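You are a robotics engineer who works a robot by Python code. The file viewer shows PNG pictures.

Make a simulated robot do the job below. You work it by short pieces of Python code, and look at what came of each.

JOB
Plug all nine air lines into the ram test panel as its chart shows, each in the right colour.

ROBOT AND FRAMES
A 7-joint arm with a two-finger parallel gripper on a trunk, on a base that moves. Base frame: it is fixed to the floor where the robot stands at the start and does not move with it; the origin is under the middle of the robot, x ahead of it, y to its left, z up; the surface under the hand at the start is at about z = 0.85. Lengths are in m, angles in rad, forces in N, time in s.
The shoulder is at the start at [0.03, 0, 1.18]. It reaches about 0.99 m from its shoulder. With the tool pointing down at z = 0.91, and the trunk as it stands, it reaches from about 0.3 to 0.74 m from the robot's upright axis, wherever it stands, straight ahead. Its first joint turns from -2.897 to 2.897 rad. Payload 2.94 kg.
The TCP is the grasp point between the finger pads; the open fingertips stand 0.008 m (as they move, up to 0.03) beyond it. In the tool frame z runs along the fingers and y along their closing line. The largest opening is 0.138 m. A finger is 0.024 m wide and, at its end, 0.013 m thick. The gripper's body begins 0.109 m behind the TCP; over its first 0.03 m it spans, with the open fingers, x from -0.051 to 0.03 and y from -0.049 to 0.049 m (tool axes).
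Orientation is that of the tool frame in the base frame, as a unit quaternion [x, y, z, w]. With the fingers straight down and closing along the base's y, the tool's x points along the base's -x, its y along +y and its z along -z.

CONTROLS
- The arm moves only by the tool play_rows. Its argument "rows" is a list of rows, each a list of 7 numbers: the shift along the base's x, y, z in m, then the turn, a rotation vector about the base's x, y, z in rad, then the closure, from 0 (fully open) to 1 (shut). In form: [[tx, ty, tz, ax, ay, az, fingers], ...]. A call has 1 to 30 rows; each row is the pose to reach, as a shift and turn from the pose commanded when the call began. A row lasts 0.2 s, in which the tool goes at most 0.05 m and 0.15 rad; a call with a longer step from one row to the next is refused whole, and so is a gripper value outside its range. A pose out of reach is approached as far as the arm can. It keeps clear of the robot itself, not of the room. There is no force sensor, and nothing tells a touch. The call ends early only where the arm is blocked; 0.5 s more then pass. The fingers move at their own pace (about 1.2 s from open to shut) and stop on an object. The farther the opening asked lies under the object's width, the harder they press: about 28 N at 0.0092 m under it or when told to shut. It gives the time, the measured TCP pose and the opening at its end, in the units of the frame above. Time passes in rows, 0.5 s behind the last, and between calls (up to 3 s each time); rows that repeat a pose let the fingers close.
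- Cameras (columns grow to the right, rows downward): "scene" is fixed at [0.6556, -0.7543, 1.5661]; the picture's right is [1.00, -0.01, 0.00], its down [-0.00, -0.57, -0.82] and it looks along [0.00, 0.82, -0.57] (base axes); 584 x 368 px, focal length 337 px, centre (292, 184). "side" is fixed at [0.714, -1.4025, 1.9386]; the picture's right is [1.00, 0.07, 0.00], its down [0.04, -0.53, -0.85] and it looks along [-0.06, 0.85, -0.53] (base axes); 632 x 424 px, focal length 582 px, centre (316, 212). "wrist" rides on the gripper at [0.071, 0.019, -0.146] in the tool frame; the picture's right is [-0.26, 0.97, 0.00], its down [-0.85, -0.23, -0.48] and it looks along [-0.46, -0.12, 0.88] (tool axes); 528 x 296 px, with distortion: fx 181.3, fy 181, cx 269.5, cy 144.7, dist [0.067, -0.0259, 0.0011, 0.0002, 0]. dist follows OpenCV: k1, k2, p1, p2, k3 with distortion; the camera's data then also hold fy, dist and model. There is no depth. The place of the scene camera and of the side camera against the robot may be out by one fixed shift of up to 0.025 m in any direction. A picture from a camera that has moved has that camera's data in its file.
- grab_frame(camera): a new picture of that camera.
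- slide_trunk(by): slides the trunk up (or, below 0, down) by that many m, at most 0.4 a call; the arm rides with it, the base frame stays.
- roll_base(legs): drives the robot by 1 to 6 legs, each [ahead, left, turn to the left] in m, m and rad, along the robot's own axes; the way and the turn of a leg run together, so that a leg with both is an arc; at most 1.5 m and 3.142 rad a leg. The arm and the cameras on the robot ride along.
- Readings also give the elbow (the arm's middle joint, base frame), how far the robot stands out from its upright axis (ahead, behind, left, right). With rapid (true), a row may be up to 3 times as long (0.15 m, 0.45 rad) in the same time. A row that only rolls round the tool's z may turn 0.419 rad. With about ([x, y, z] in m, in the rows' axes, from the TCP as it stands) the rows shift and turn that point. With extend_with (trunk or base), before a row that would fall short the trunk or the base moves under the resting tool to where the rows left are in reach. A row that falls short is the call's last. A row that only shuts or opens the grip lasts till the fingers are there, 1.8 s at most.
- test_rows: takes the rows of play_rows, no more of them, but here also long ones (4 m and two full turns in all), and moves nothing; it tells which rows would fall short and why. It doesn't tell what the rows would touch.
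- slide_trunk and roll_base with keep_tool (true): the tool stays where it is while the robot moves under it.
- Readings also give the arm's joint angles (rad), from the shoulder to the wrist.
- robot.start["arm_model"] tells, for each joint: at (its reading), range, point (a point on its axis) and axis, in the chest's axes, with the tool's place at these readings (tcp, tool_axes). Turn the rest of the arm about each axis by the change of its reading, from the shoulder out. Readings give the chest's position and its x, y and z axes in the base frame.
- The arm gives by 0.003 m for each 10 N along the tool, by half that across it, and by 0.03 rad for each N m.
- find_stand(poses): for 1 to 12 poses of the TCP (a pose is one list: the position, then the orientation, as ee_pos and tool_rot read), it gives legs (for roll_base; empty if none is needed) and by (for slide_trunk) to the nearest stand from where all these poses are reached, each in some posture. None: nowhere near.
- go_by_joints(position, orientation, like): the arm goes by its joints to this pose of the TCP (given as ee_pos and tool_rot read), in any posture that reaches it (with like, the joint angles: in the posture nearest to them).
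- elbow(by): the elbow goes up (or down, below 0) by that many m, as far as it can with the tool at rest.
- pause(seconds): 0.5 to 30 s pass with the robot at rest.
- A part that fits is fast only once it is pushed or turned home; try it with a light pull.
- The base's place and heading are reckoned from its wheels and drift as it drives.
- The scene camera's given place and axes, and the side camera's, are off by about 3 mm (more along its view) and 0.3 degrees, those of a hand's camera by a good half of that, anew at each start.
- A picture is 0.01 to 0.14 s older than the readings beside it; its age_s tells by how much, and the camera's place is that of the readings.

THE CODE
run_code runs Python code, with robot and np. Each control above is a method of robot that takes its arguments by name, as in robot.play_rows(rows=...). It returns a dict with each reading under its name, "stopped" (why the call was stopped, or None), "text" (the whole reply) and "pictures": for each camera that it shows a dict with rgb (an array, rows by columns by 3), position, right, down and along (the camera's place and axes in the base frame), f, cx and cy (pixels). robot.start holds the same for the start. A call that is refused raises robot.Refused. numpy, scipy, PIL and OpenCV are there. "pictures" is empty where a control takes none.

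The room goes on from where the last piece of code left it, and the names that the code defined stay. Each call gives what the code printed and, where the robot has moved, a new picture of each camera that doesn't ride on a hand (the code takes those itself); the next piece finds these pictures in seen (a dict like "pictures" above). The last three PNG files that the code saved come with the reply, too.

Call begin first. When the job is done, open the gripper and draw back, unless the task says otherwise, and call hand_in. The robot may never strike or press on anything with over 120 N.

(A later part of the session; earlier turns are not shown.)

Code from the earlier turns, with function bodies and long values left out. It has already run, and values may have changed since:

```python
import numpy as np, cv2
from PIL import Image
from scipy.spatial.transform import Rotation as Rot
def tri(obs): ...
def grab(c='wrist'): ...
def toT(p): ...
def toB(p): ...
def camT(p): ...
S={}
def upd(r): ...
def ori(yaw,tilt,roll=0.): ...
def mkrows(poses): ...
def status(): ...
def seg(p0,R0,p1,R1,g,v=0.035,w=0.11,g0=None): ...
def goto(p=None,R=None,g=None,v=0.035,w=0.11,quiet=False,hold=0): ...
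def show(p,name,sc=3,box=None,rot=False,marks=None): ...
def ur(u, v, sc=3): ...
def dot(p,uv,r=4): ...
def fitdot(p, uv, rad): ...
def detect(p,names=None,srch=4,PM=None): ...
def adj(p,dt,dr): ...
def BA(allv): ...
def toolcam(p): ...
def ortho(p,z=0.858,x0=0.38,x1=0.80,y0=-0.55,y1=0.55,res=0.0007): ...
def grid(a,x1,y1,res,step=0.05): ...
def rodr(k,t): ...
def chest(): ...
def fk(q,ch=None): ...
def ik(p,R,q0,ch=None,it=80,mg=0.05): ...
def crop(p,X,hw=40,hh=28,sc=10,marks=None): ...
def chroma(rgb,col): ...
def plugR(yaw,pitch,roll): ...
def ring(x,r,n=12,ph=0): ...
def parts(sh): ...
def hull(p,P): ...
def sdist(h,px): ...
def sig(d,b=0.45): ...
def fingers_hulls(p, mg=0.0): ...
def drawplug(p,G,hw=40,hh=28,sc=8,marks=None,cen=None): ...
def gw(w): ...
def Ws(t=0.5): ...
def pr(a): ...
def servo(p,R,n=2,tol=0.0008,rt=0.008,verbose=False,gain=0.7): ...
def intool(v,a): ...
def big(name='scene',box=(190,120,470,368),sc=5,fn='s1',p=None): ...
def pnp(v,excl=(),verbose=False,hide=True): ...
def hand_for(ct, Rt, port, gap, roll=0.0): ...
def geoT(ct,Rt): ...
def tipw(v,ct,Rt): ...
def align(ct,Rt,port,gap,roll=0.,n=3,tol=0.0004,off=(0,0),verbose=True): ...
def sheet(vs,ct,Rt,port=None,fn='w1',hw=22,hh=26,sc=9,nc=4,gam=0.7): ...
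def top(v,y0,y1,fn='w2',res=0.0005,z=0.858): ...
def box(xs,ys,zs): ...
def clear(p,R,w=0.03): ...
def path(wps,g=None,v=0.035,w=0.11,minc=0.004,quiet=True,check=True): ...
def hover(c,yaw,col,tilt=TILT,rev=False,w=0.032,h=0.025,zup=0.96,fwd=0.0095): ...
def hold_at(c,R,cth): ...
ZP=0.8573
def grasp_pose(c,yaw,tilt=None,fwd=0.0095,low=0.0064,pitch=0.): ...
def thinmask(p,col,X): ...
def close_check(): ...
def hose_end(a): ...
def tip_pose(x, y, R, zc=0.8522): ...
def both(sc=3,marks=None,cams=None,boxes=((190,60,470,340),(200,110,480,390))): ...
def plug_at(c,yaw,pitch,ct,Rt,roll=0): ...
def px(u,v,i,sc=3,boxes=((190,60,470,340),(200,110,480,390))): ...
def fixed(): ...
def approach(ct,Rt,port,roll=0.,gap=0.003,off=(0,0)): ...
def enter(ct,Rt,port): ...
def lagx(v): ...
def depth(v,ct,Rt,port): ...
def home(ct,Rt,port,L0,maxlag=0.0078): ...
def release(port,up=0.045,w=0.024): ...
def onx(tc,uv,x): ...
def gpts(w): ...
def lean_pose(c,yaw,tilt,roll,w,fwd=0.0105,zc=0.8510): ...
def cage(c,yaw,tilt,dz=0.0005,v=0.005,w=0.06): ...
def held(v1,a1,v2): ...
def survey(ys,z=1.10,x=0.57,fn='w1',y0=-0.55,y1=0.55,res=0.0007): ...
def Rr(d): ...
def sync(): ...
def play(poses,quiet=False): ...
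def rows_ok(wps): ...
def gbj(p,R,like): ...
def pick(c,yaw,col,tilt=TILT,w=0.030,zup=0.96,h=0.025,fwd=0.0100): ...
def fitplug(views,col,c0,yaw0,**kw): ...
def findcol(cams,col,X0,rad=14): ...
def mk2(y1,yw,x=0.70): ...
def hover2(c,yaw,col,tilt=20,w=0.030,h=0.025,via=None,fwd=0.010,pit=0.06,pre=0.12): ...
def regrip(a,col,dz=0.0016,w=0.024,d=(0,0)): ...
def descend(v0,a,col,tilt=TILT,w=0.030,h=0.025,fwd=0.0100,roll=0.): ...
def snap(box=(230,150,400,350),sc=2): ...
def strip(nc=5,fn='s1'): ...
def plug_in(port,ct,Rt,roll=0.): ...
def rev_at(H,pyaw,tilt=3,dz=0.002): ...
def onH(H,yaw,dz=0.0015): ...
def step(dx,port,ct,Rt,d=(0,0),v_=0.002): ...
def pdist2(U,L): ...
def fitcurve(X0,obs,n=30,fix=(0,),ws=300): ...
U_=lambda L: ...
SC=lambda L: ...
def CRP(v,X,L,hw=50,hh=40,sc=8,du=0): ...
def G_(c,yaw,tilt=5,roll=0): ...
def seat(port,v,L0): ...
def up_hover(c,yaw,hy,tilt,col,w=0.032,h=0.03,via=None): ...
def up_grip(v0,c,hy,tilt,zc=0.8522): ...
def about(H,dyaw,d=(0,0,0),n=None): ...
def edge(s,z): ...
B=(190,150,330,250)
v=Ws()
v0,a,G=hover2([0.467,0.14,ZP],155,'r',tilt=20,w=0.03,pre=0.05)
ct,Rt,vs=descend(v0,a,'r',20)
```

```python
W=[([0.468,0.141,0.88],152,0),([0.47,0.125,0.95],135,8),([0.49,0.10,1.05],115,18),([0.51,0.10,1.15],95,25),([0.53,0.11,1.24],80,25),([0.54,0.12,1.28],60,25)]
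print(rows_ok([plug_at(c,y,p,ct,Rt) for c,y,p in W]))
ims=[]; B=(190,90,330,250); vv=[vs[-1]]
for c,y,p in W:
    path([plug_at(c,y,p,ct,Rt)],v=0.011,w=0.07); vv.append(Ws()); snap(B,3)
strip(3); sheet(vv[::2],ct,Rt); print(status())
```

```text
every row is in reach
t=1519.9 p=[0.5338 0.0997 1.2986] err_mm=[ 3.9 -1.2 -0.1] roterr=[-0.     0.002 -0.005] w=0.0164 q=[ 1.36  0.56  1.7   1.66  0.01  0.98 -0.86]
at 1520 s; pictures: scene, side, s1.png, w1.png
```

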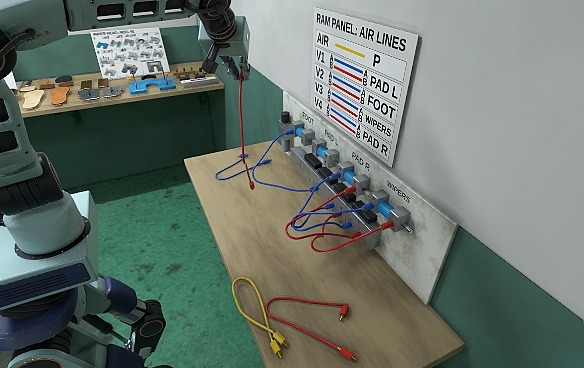

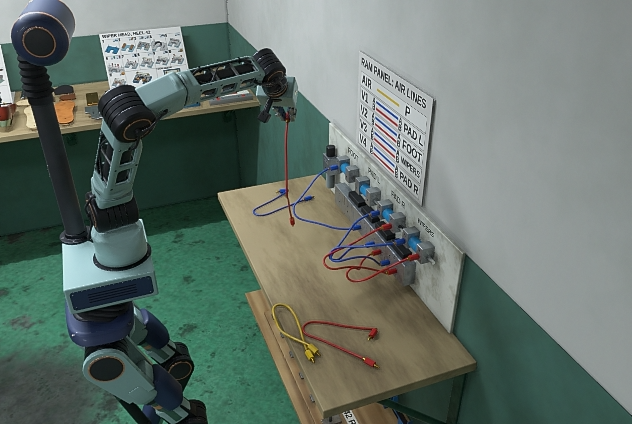

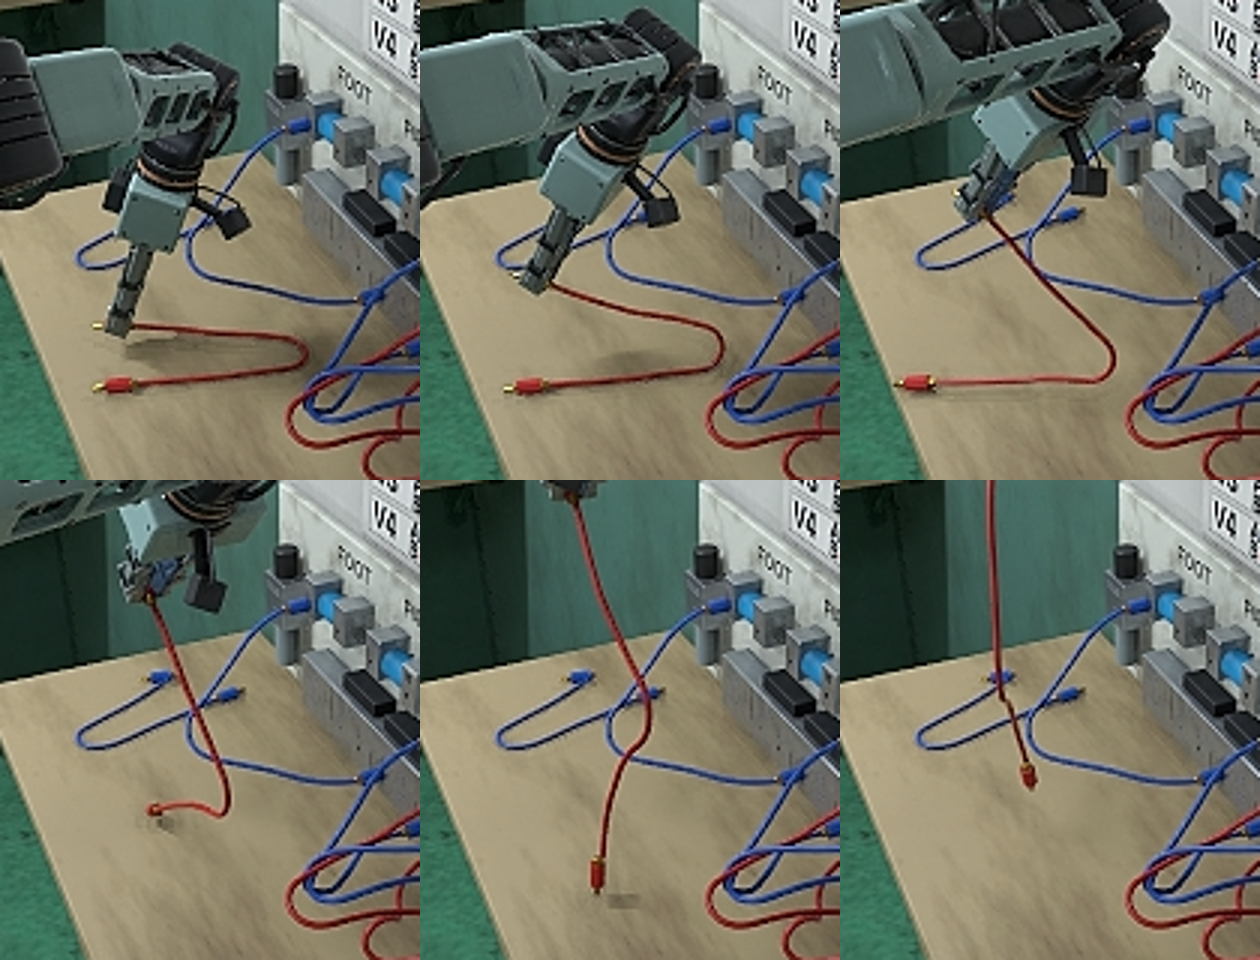

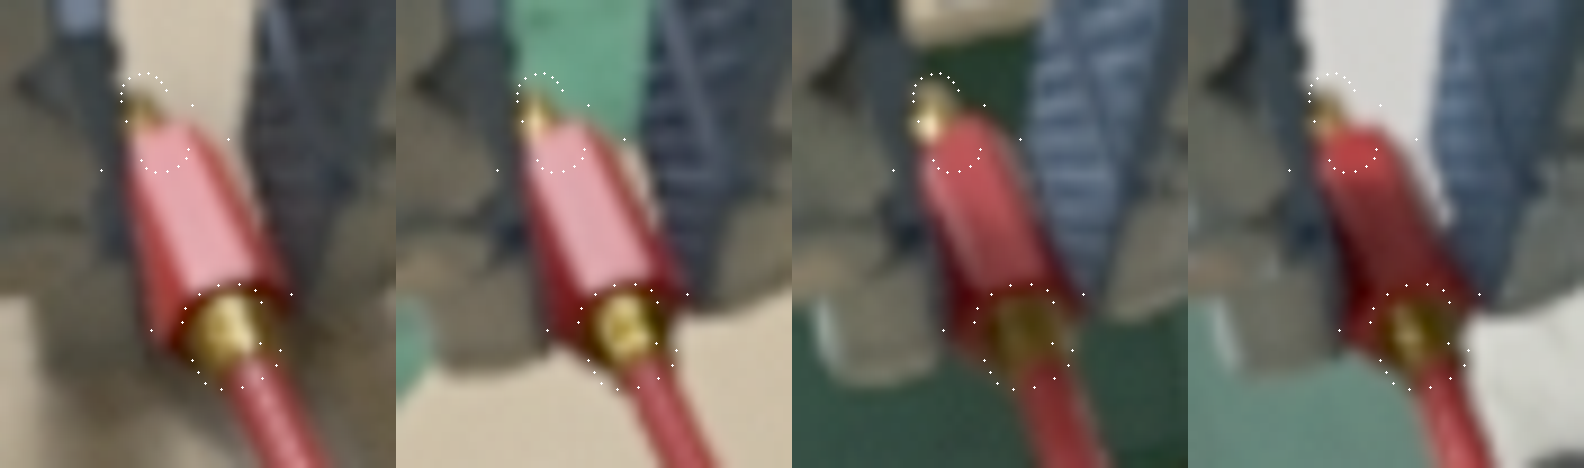

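```python
ax=Rt[:,0].copy(); ct=ct-0.0017*ax+np.array([0,0.0005,0]); Rt=Rt@Rot.from_rotvec([0,0,np.radians(1.9)]).as_matrix()
path([plug_at([0.545,0.15,1.28],35,25,ct,Rt),plug_at([0.55,0.17,1.28],15,25,ct,Rt)],v=0.005,w=0.05); upd(robot.pause(seconds=10))
v=Ws(); sheet([vs[-1],v],ct,Rt)
cams=fixed(); print(status()); Image.fromarray(both(4,cams=cams,boxes=((160,50,360,240),(200,90,400,280)))).save('s2.png')
```

```text
t=1537.7 p=[0.5324 0.1623 1.3004] err_mm=[ 1.4 -1.2  1. ] roterr=[ 0.004  0.001 -0.003] w=0.0164 q=[ 2.02  0.18  2.47  1.88 -0.36  0.64  0.35]
at 1538 s; pictures: scene, side, w1.png, s2.png
```

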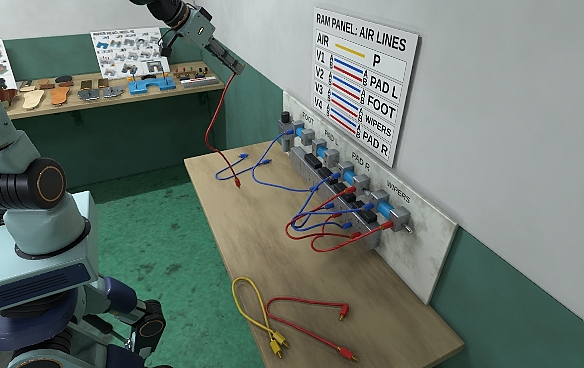

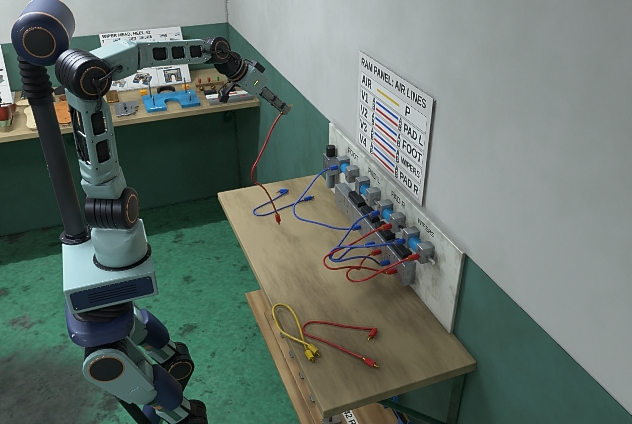

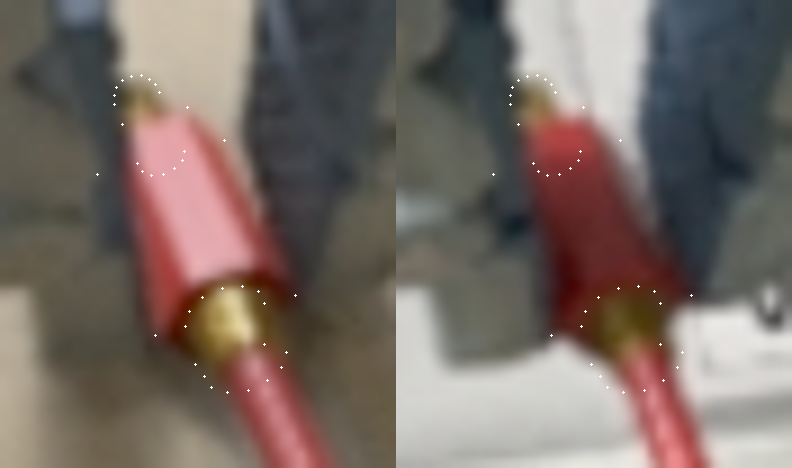

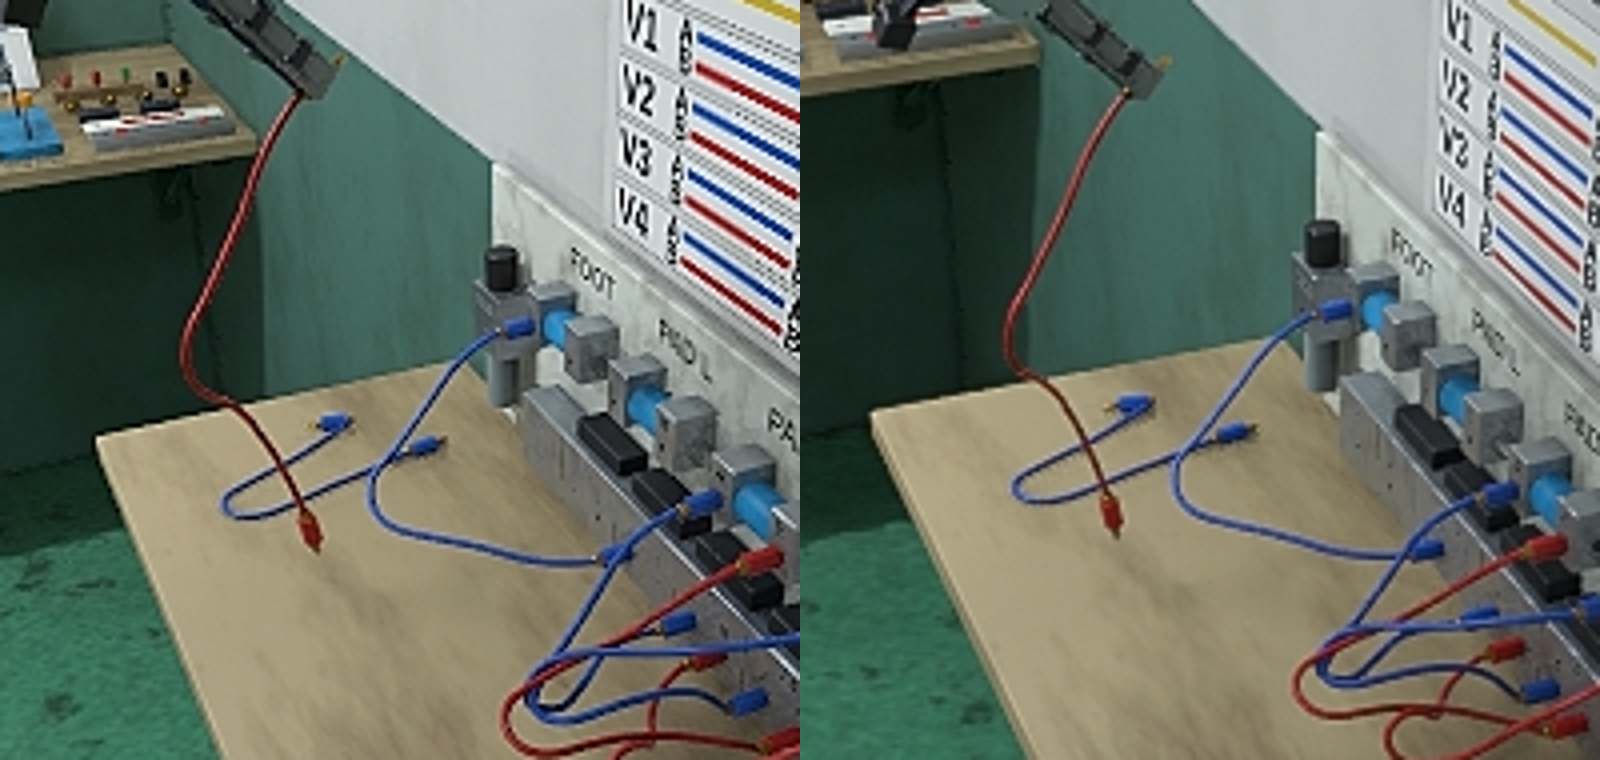

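```python
print(tri([(cams[0],(237.5,182.5)),(cams[1],(278,218.7))]))
ims=[]; B=(190,100,330,250)
for c,y,p in [([0.545,0.19,1.245],15,25),([0.55,0.185,1.21],15,25),([0.56,0.16,1.16],15,22),([0.57,0.12,1.10],12,18)]:
    path([plug_at(c,y,p,ct,Rt)],v=0.006,w=0.06); v=Ws(); snap(B,3)
strip(4); print(status())
```

```text
(array([0.5131, 0.1561, 0.9198]), [3.9774821725504815e-05, 3.977482172562841e-05])
t=1549.4 p=[0.5568 0.1122 1.1233] err_mm=[ 3.7 -2.9  1.6] roterr=[ 0.003  0.003 -0.005] w=0.0164 q=[ 1.95 -0.17  2.09  2.1   0.52  0.32 -0.45]
at 1549 s; pictures: scene, side, s1.png
```

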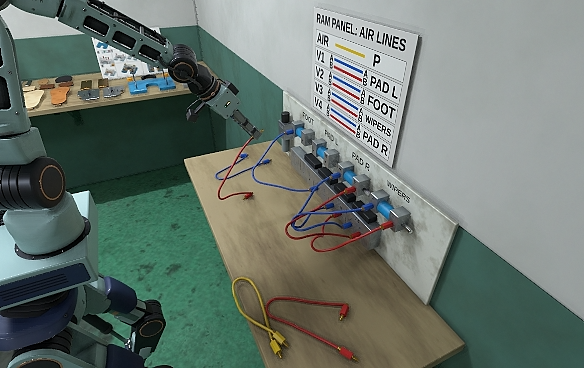

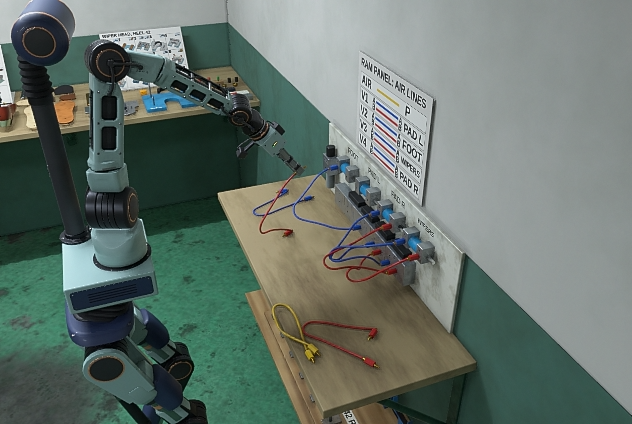

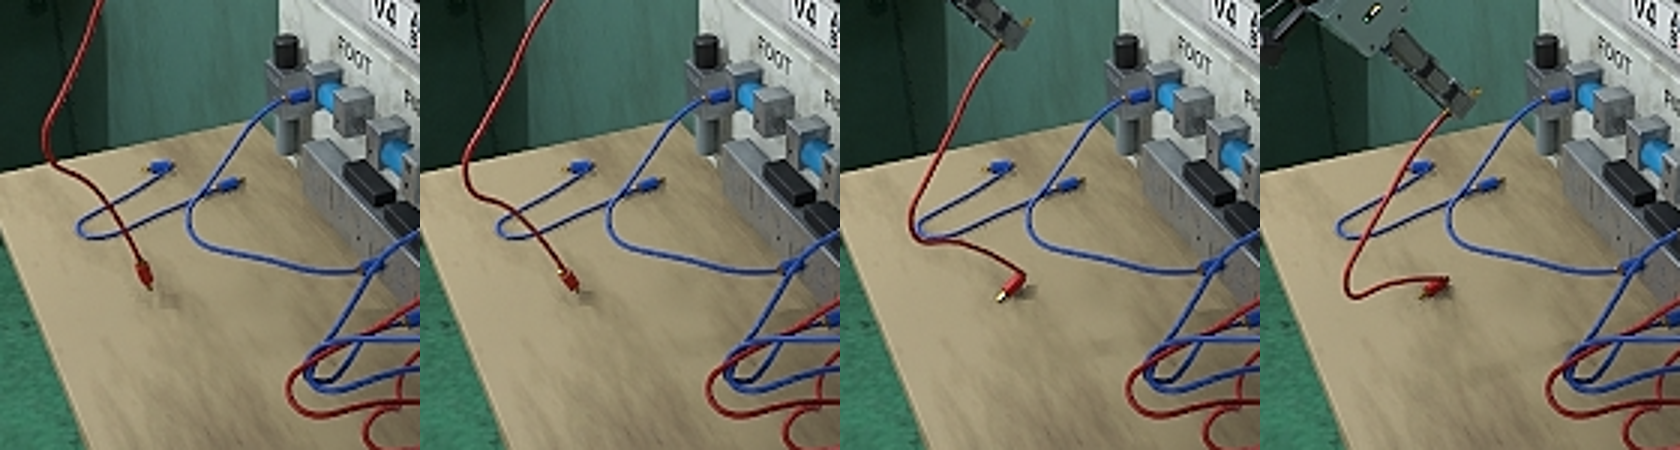

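```python
W=[([0.58,0.04,1.02],15,10),([0.61,-0.01,0.95],20,4),([0.66,-0.01,0.915],12,0),([0.70,0.0,0.903],0,0)]
t=rows_ok([plug_at(c,y,p,ct,Rt) for c,y,p in W]+[plug_at([0.737,0,0.9017],0,0,ct,Rt)]); print(t)
if 'every row' in t:
    ims=[]; B=(190,130,330,250)
    for c,y,p in W:
        path([plug_at(c,y,p,ct,Rt)],v=0.008,w=0.06); v=Ws(); snap(B,3); print(status())
    strip(4); show(v,'w2',rot=True,sc=2);
```

```text
every row is in reach
t=1553.4 p=[0.5685 0.0322 1.0464] err_mm=[ 2.  -2.8  2.5] roterr=[-0.    -0.004 -0.007] w=0.0164 q=[ 2.33 -0.42  2.17  2.06  1.09  0.55 -1.15]
t=1557.0 p=[ 0.6024 -0.0185  0.9752] err_mm=[ 3.  -3.3 -0.1] roterr=[-0.003 -0.002 -0.003] w=0.0164 q=[ 2.49 -0.79  2.1   1.88  1.33  0.85 -1.42]
t=1559.4 p=[ 0.6536 -0.0145  0.943 ] err_mm=[ 3.1 -1.2  1.9] roterr=[-0.001  0.001 -0.001] w=0.0164 q=[ 2.53 -0.98  2.11  1.64  1.29  0.9  -1.11]
t=1561.5 p=[ 0.6915 -0.0034  0.9302] err_mm=[ 1.5 -2.1  1.1] roterr=[ 0.004 -0.003 -0.001] w=0.0164 q=[ 2.53 -1.1   2.08  1.49  1.27  0.9  -0.76]
at 1561 s; pictures: scene, side, s1.png, w2.png
```

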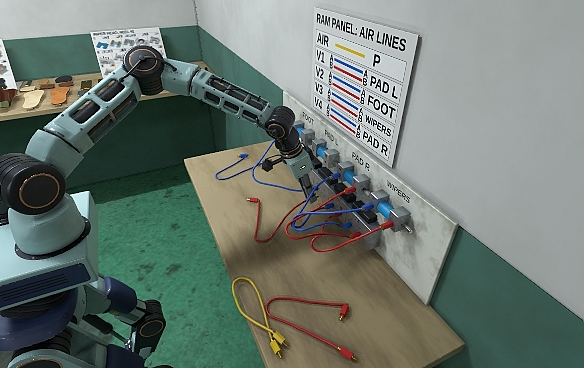

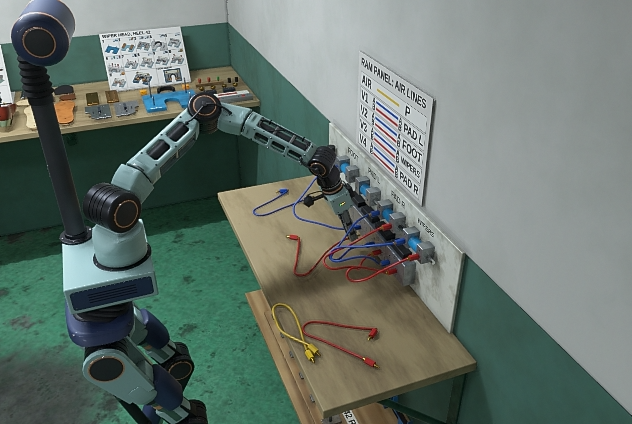

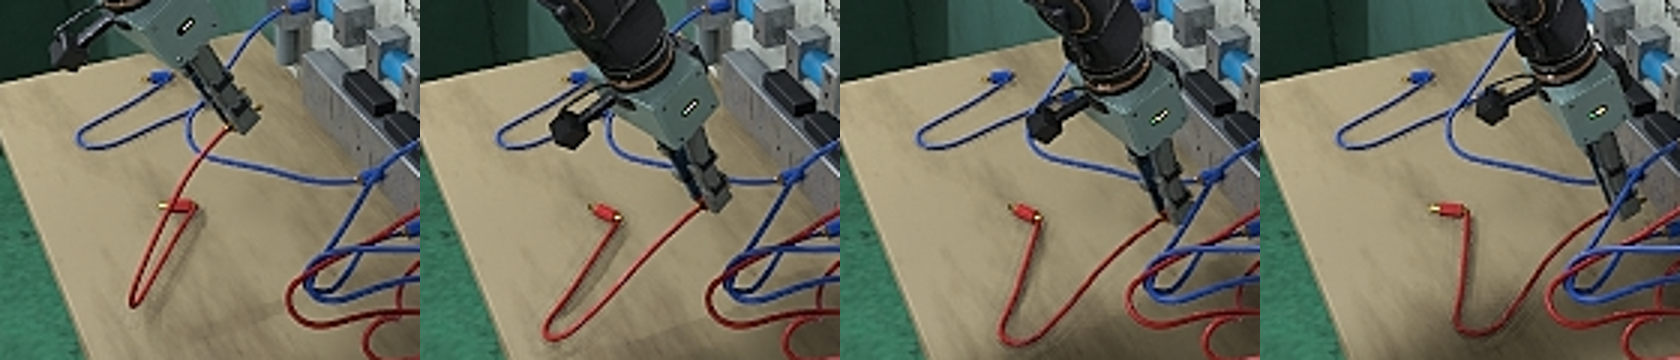

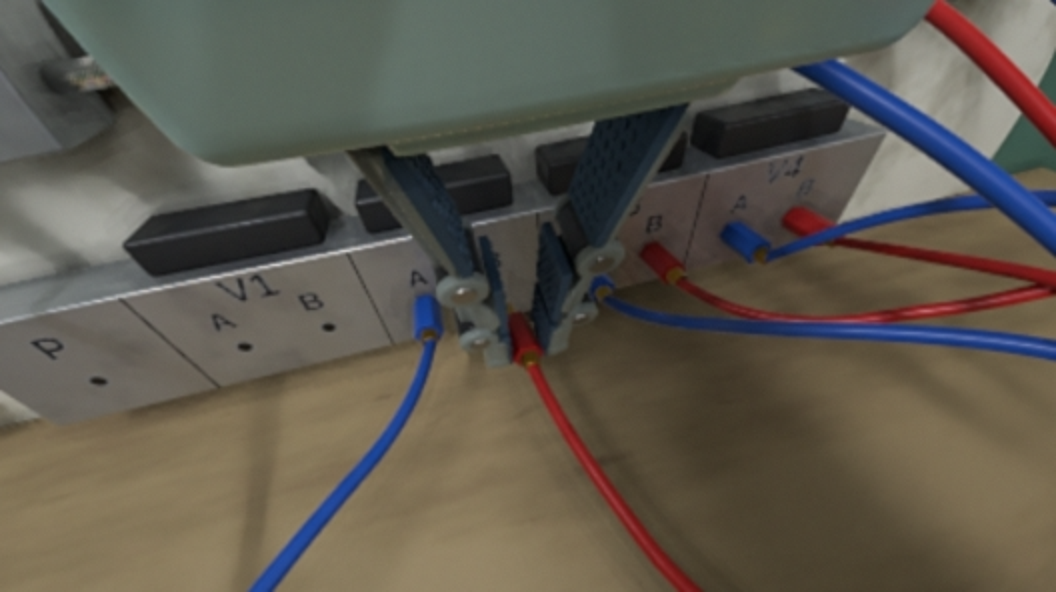

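```python
port='V2B'; v=approach(ct,Rt,port,0); L0=lagx(v); print(status())
sheet([v],ct,Rt,port,sc=14);
```

```text
clear at home (0.0009, 'tip')
   align 3 [-0.02  0.24 -0.19] [ 0.001 -0.     0.001]
t=1563.8 p=[ 0.7096 -0.0024  0.9264] err_mm=[ 2.4 -2.7  0.3] roterr=[-0.002  0.    -0.002] w=0.0164 q=[ 2.56 -1.14  2.08  1.4   1.26  0.92 -0.71]
at 1564 s; pictures: scene, side, w1.png
```

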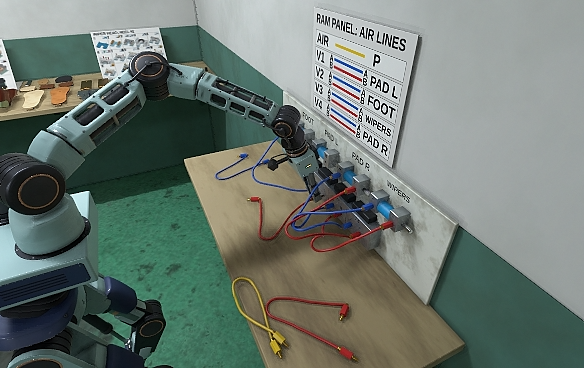

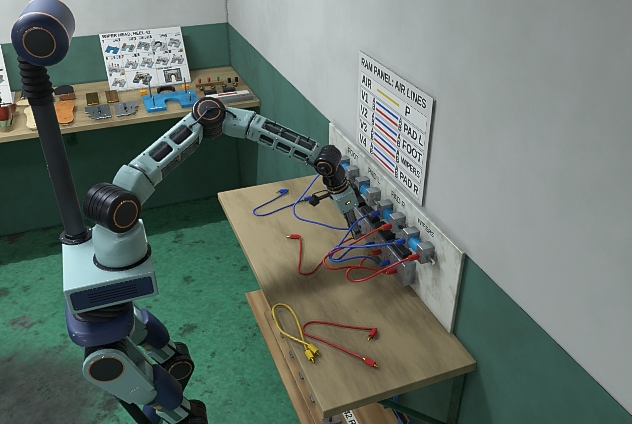

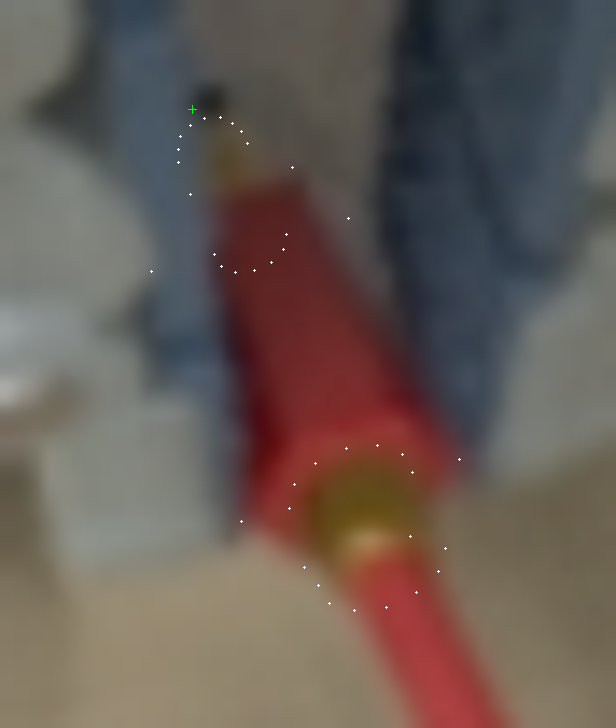

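```python
ct=ct-0.0018*Rt[:,0]+np.array([0,-0.0004,0]); print(ct)
v=align(ct,Rt,port,0.003,0,n=2,tol=0.0004); L0=lagx(v); print(status())
sheet([vs[-1],v],ct,Rt,port,sc=14);
```

```text
[0.0012 0.0008 0.0273]
   align 3 [ 1.75  0.68 -0.29] [ 0.001 -0.     0.001]
   align 3 [ 0.33 -0.68  0.14] [ 0.002 -0.001  0.   ]
   align 3 [ 0.34 -0.64  0.16] [ 0.002 -0.001  0.   ]
t=1566.2 p=[ 0.7117 -0.002   0.9275] err_mm=[ 2.7 -2.3  1.5] roterr=[-0.002  0.    -0.002] w=0.0164 q=[ 2.56 -1.14  2.08  1.39  1.26  0.92 -0.7 ]
at 1566 s; pictures: scene, side, w1.png
```

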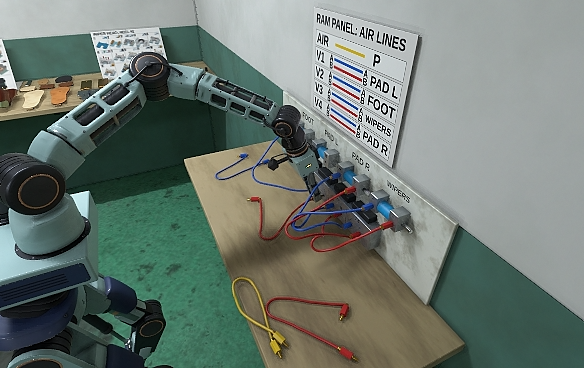

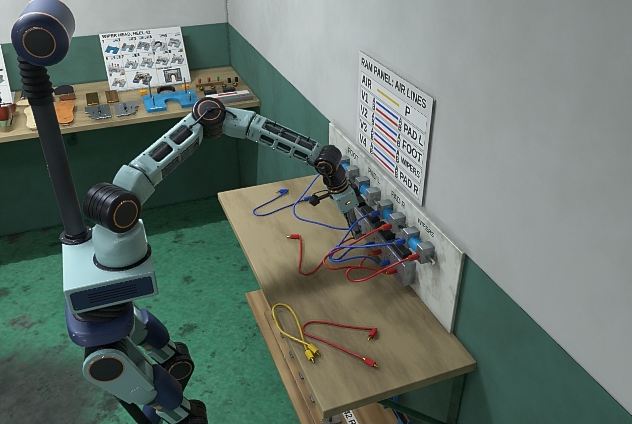

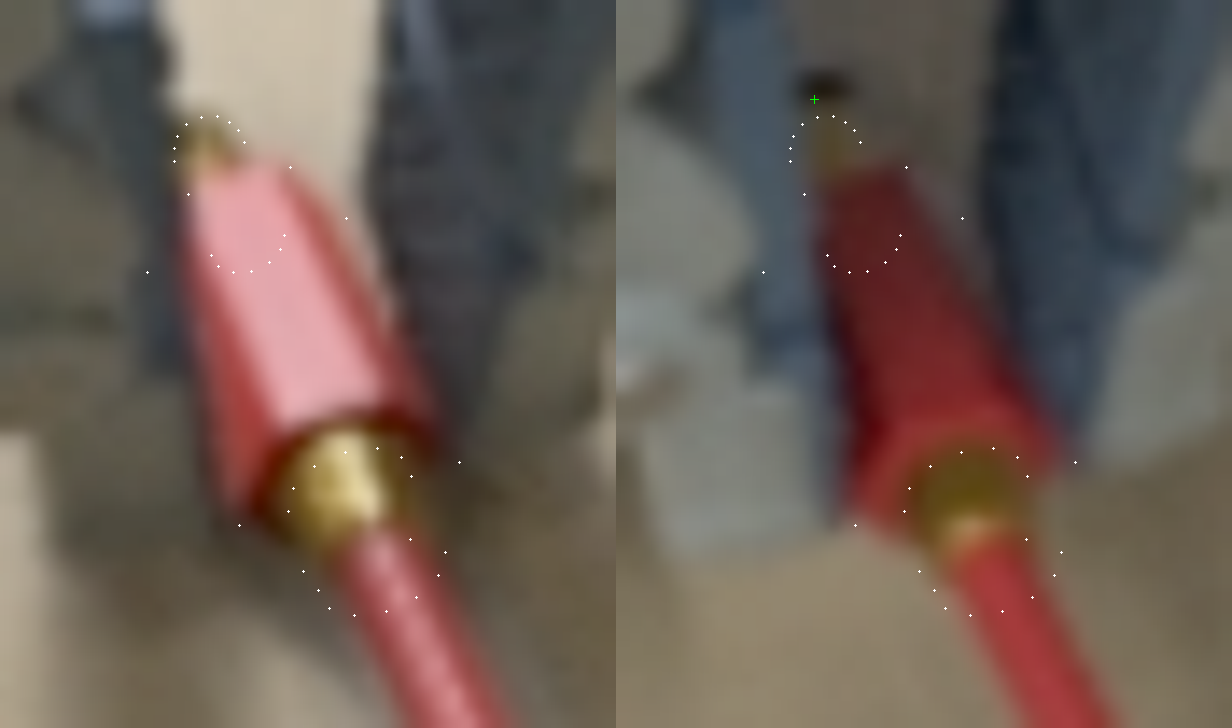

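```python
ok=seat(port,v,L0)
```

```text
step 3 tip-port [ 0.8  0.2 -0.5] lag [ 2.7 -2.2  1.3] rot [-0.001  0.001 -0.   ] w 0.0164
   step 3 tip-port [ 2.9  0.  -0.2] lag [ 1.4 -2.5  1.7] rot [-0.001  0.004 -0.001] w 0.0164
   step 3 tip-port [ 5.3 -0.  -0.2] lag [ 1.2 -2.5  1.7] rot [ 0.     0.003 -0.   ] w 0.0164
   step 3 tip-port [ 6.2  0.1 -0.1] lag [-0.2 -2.3  2. ] rot [-0.001  0.009 -0.001] w 0.0159
   step 3 tip-port [ 7.1  0.4 -0.1] lag [-1.7 -2.1  2. ] rot [-0.001  0.011 -0.001] w 0.0159
   step 3 tip-port [ 7.8  0.3 -0.1] lag [-3.5 -2.2  2.2] rot [ 0.     0.015 -0.001] w 0.0159
   step 3 tip-port [11.9  0.6 -0.4] lag [-1.9 -1.9  1.9] rot [0.001 0.013 0.001] w 0.0159
   step 3 tip-port [11.7  0.6 -0.4] lag [-4.5 -2.   2. ] rot [0.001 0.016 0.   ] w 0.0159
   step 3 tip-port [12.6  0.9 -0.9] lag [-5.7 -1.8  1.8] rot [0.004 0.027 0.001] w 0.0159
   step 3 tip-port [12.4  0.8 -0. ] lag [ 3.5 -1.7  1.7] rot [-0.001 -0.001  0.   ] w 0.0159
depth pushed 12.6, pulled 12.4, pull lag 1.0
OK
at 1579 s; pictures: scene, side, w1.png
```

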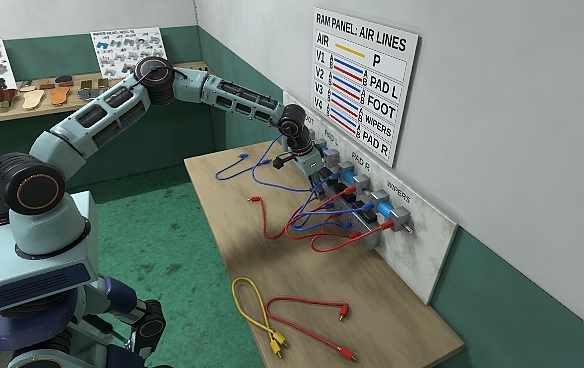

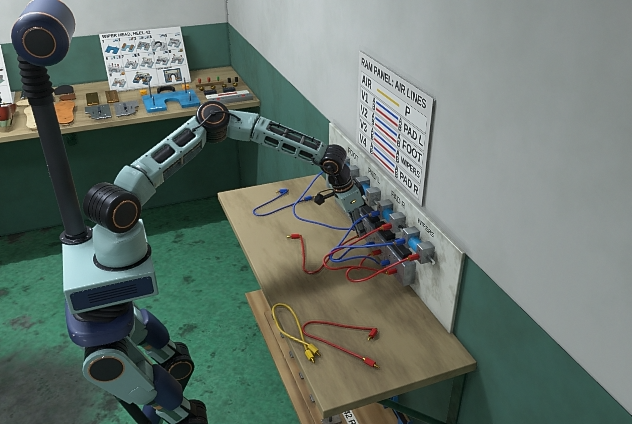

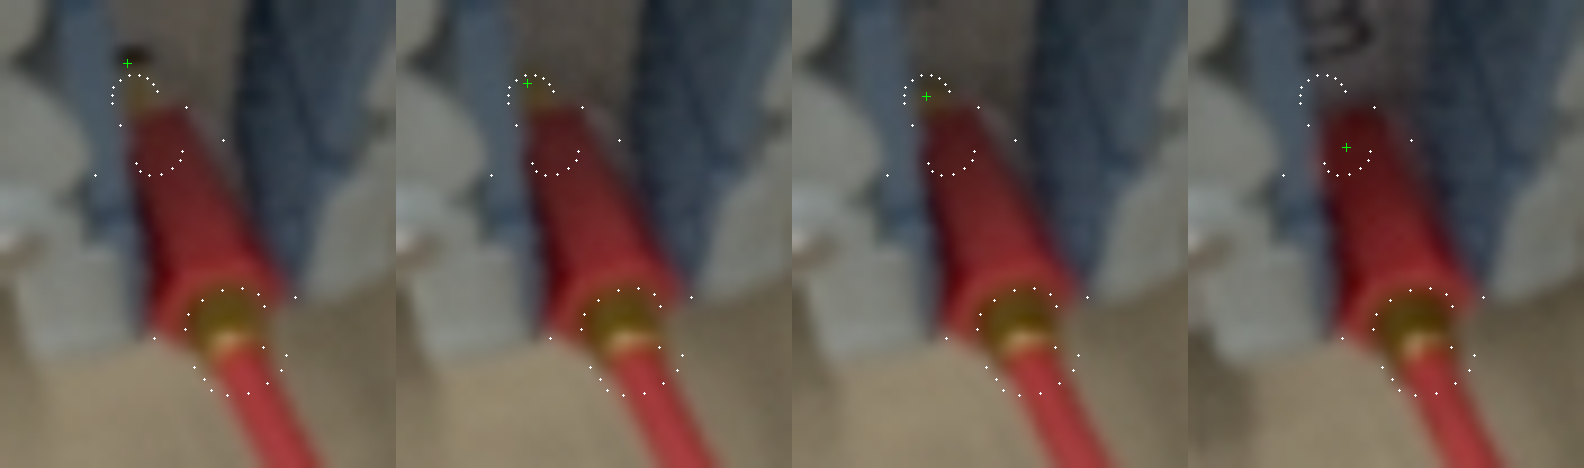

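```python
goto(g=gw(0.024),quiet=True); goto(S['cp']+[-0.003,0,0],quiet=True); goto(g=gw(0.019),quiet=True); goto(g=1.0,hold=1,quiet=True)
vv=[step(0.0,port,ct,Rt)]
for d in (0.003,0.003,0.002,-0.008): vv.append(step(d,port,ct,Rt))
sheet(vv,ct,Rt,port,nc=5);
```

```text
step 3 tip-port [ 9.7  0.4 -0.4] lag [ 2.9 -2.3  1.3] rot [ 0.002 -0.     0.003] w 0.0161
   step 3 tip-port [ 9.4  0.3 -0.3] lag [-0.3 -2.4  1.6] rot [0.003 0.005 0.003] w 0.0161
   step 3 tip-port [ 9.6  0.4 -0.7] lag [-2.9 -2.3  1.5] rot [0.004 0.012 0.002] w 0.0161
   step 3 tip-port [ 9.7  0.6 -0.8] lag [-4.6 -2.1  1.7] rot [0.003 0.02  0.002] w 0.0161
   step 3 tip-port [ 9.9  0.7 -0.8] lag [ 3.2 -2.   1.1] rot [0.002 0.005 0.003] w 0.0161
at 1587 s; pictures: scene, side, w1.png
```

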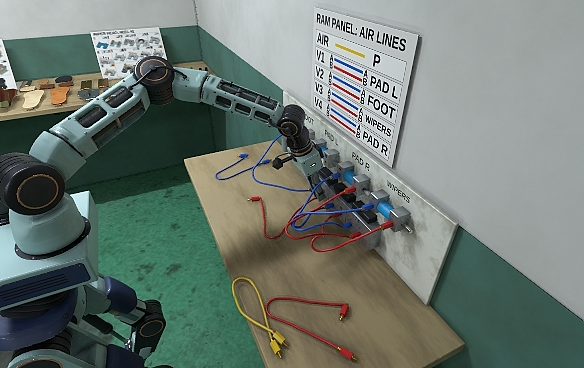

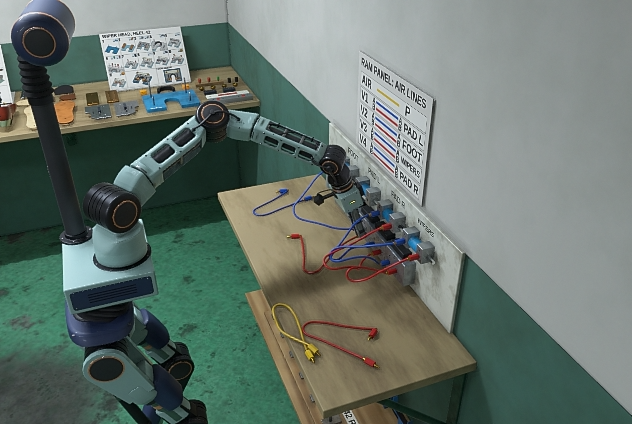

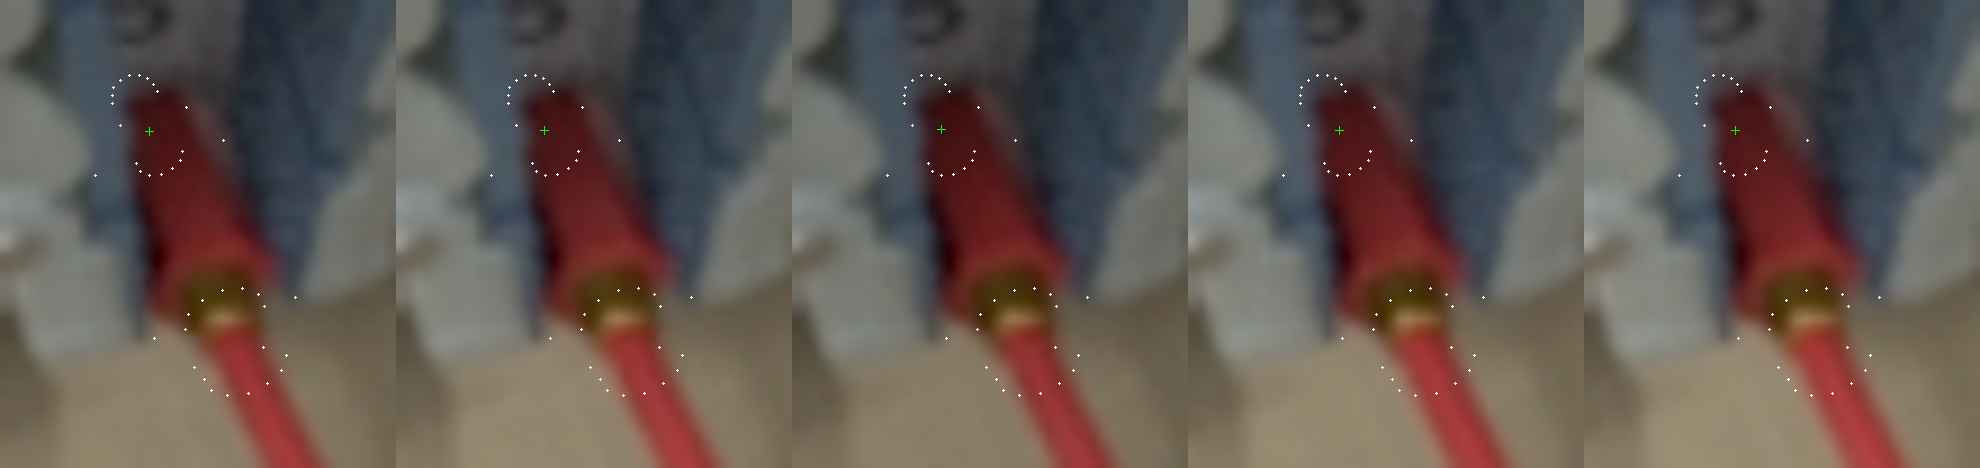

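```python
release('V2B')
path([([0.66,0.0,1.06],ori(0,12)),([0.56,0.05,1.22],ori(0,0))],v=0.03); print(status())
```

```text
t=1591.1 p=[0.5625 0.0482 1.2204] err_mm=[ 2.5 -1.8  0.4] roterr=[-0.007 -0.003 -0.002] w=0.0236 q=[ 2.36 -0.77  1.75  1.18  0.77  1.73 -0.38]
at 1591 s; pictures: scene, side
```

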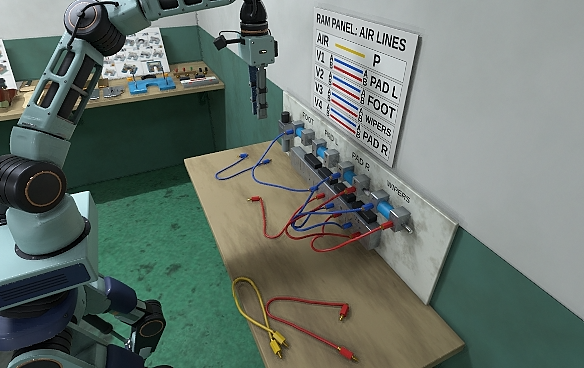

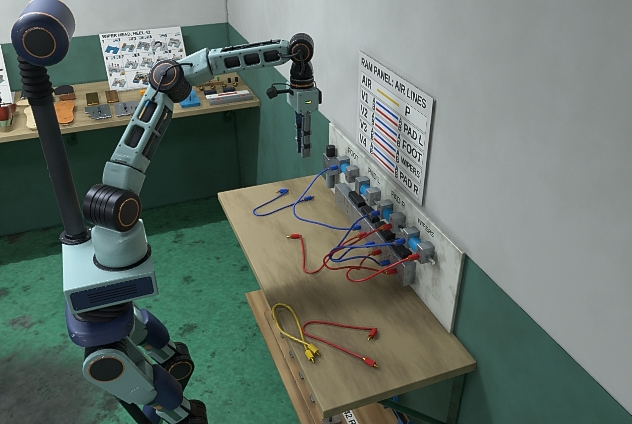

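```python
path([([0.46,0.05,1.24],ori(0,0))],v=0.03); print(status())
gbj([0.46,0.05,1.24],ori(0,0),[0,0.2,0,1.6,0,1.3,0.3])
path([([0.50,0.12,1.0],ori(0,0))],v=0.035); goto(g=gw(0.08),quiet=True)
v=pnp(Ws(),hide=False); show(v,'w1',rot=True,sc=3); top(v,-0.15,0.35,res=0.0004); Image.fromarray(both(4,boxes=((190,110,390,260),(230,150,430,300)))).save('s2.png')
```

```text
t=1592.5 p=[0.463  0.0489 1.2423] err_mm=[ 3.  -1.1  2.3] roterr=[-0.    -0.002 -0.   ] w=0.0236 q=[ 1.96 -0.6   1.5   1.52  0.6   1.65 -0.42]
t=1596.9 p=[0.4612 0.0493 1.2402] err_mm=[ 1.2 -0.7  0.2] roterr=[ 0.003  0.003 -0.002] w=0.0236 q=[ 0.    0.14  0.13  1.53 -0.02  1.48  0.13]
at 1600 s; pictures: scene, side, w1.png, w2.png, s2.png
```

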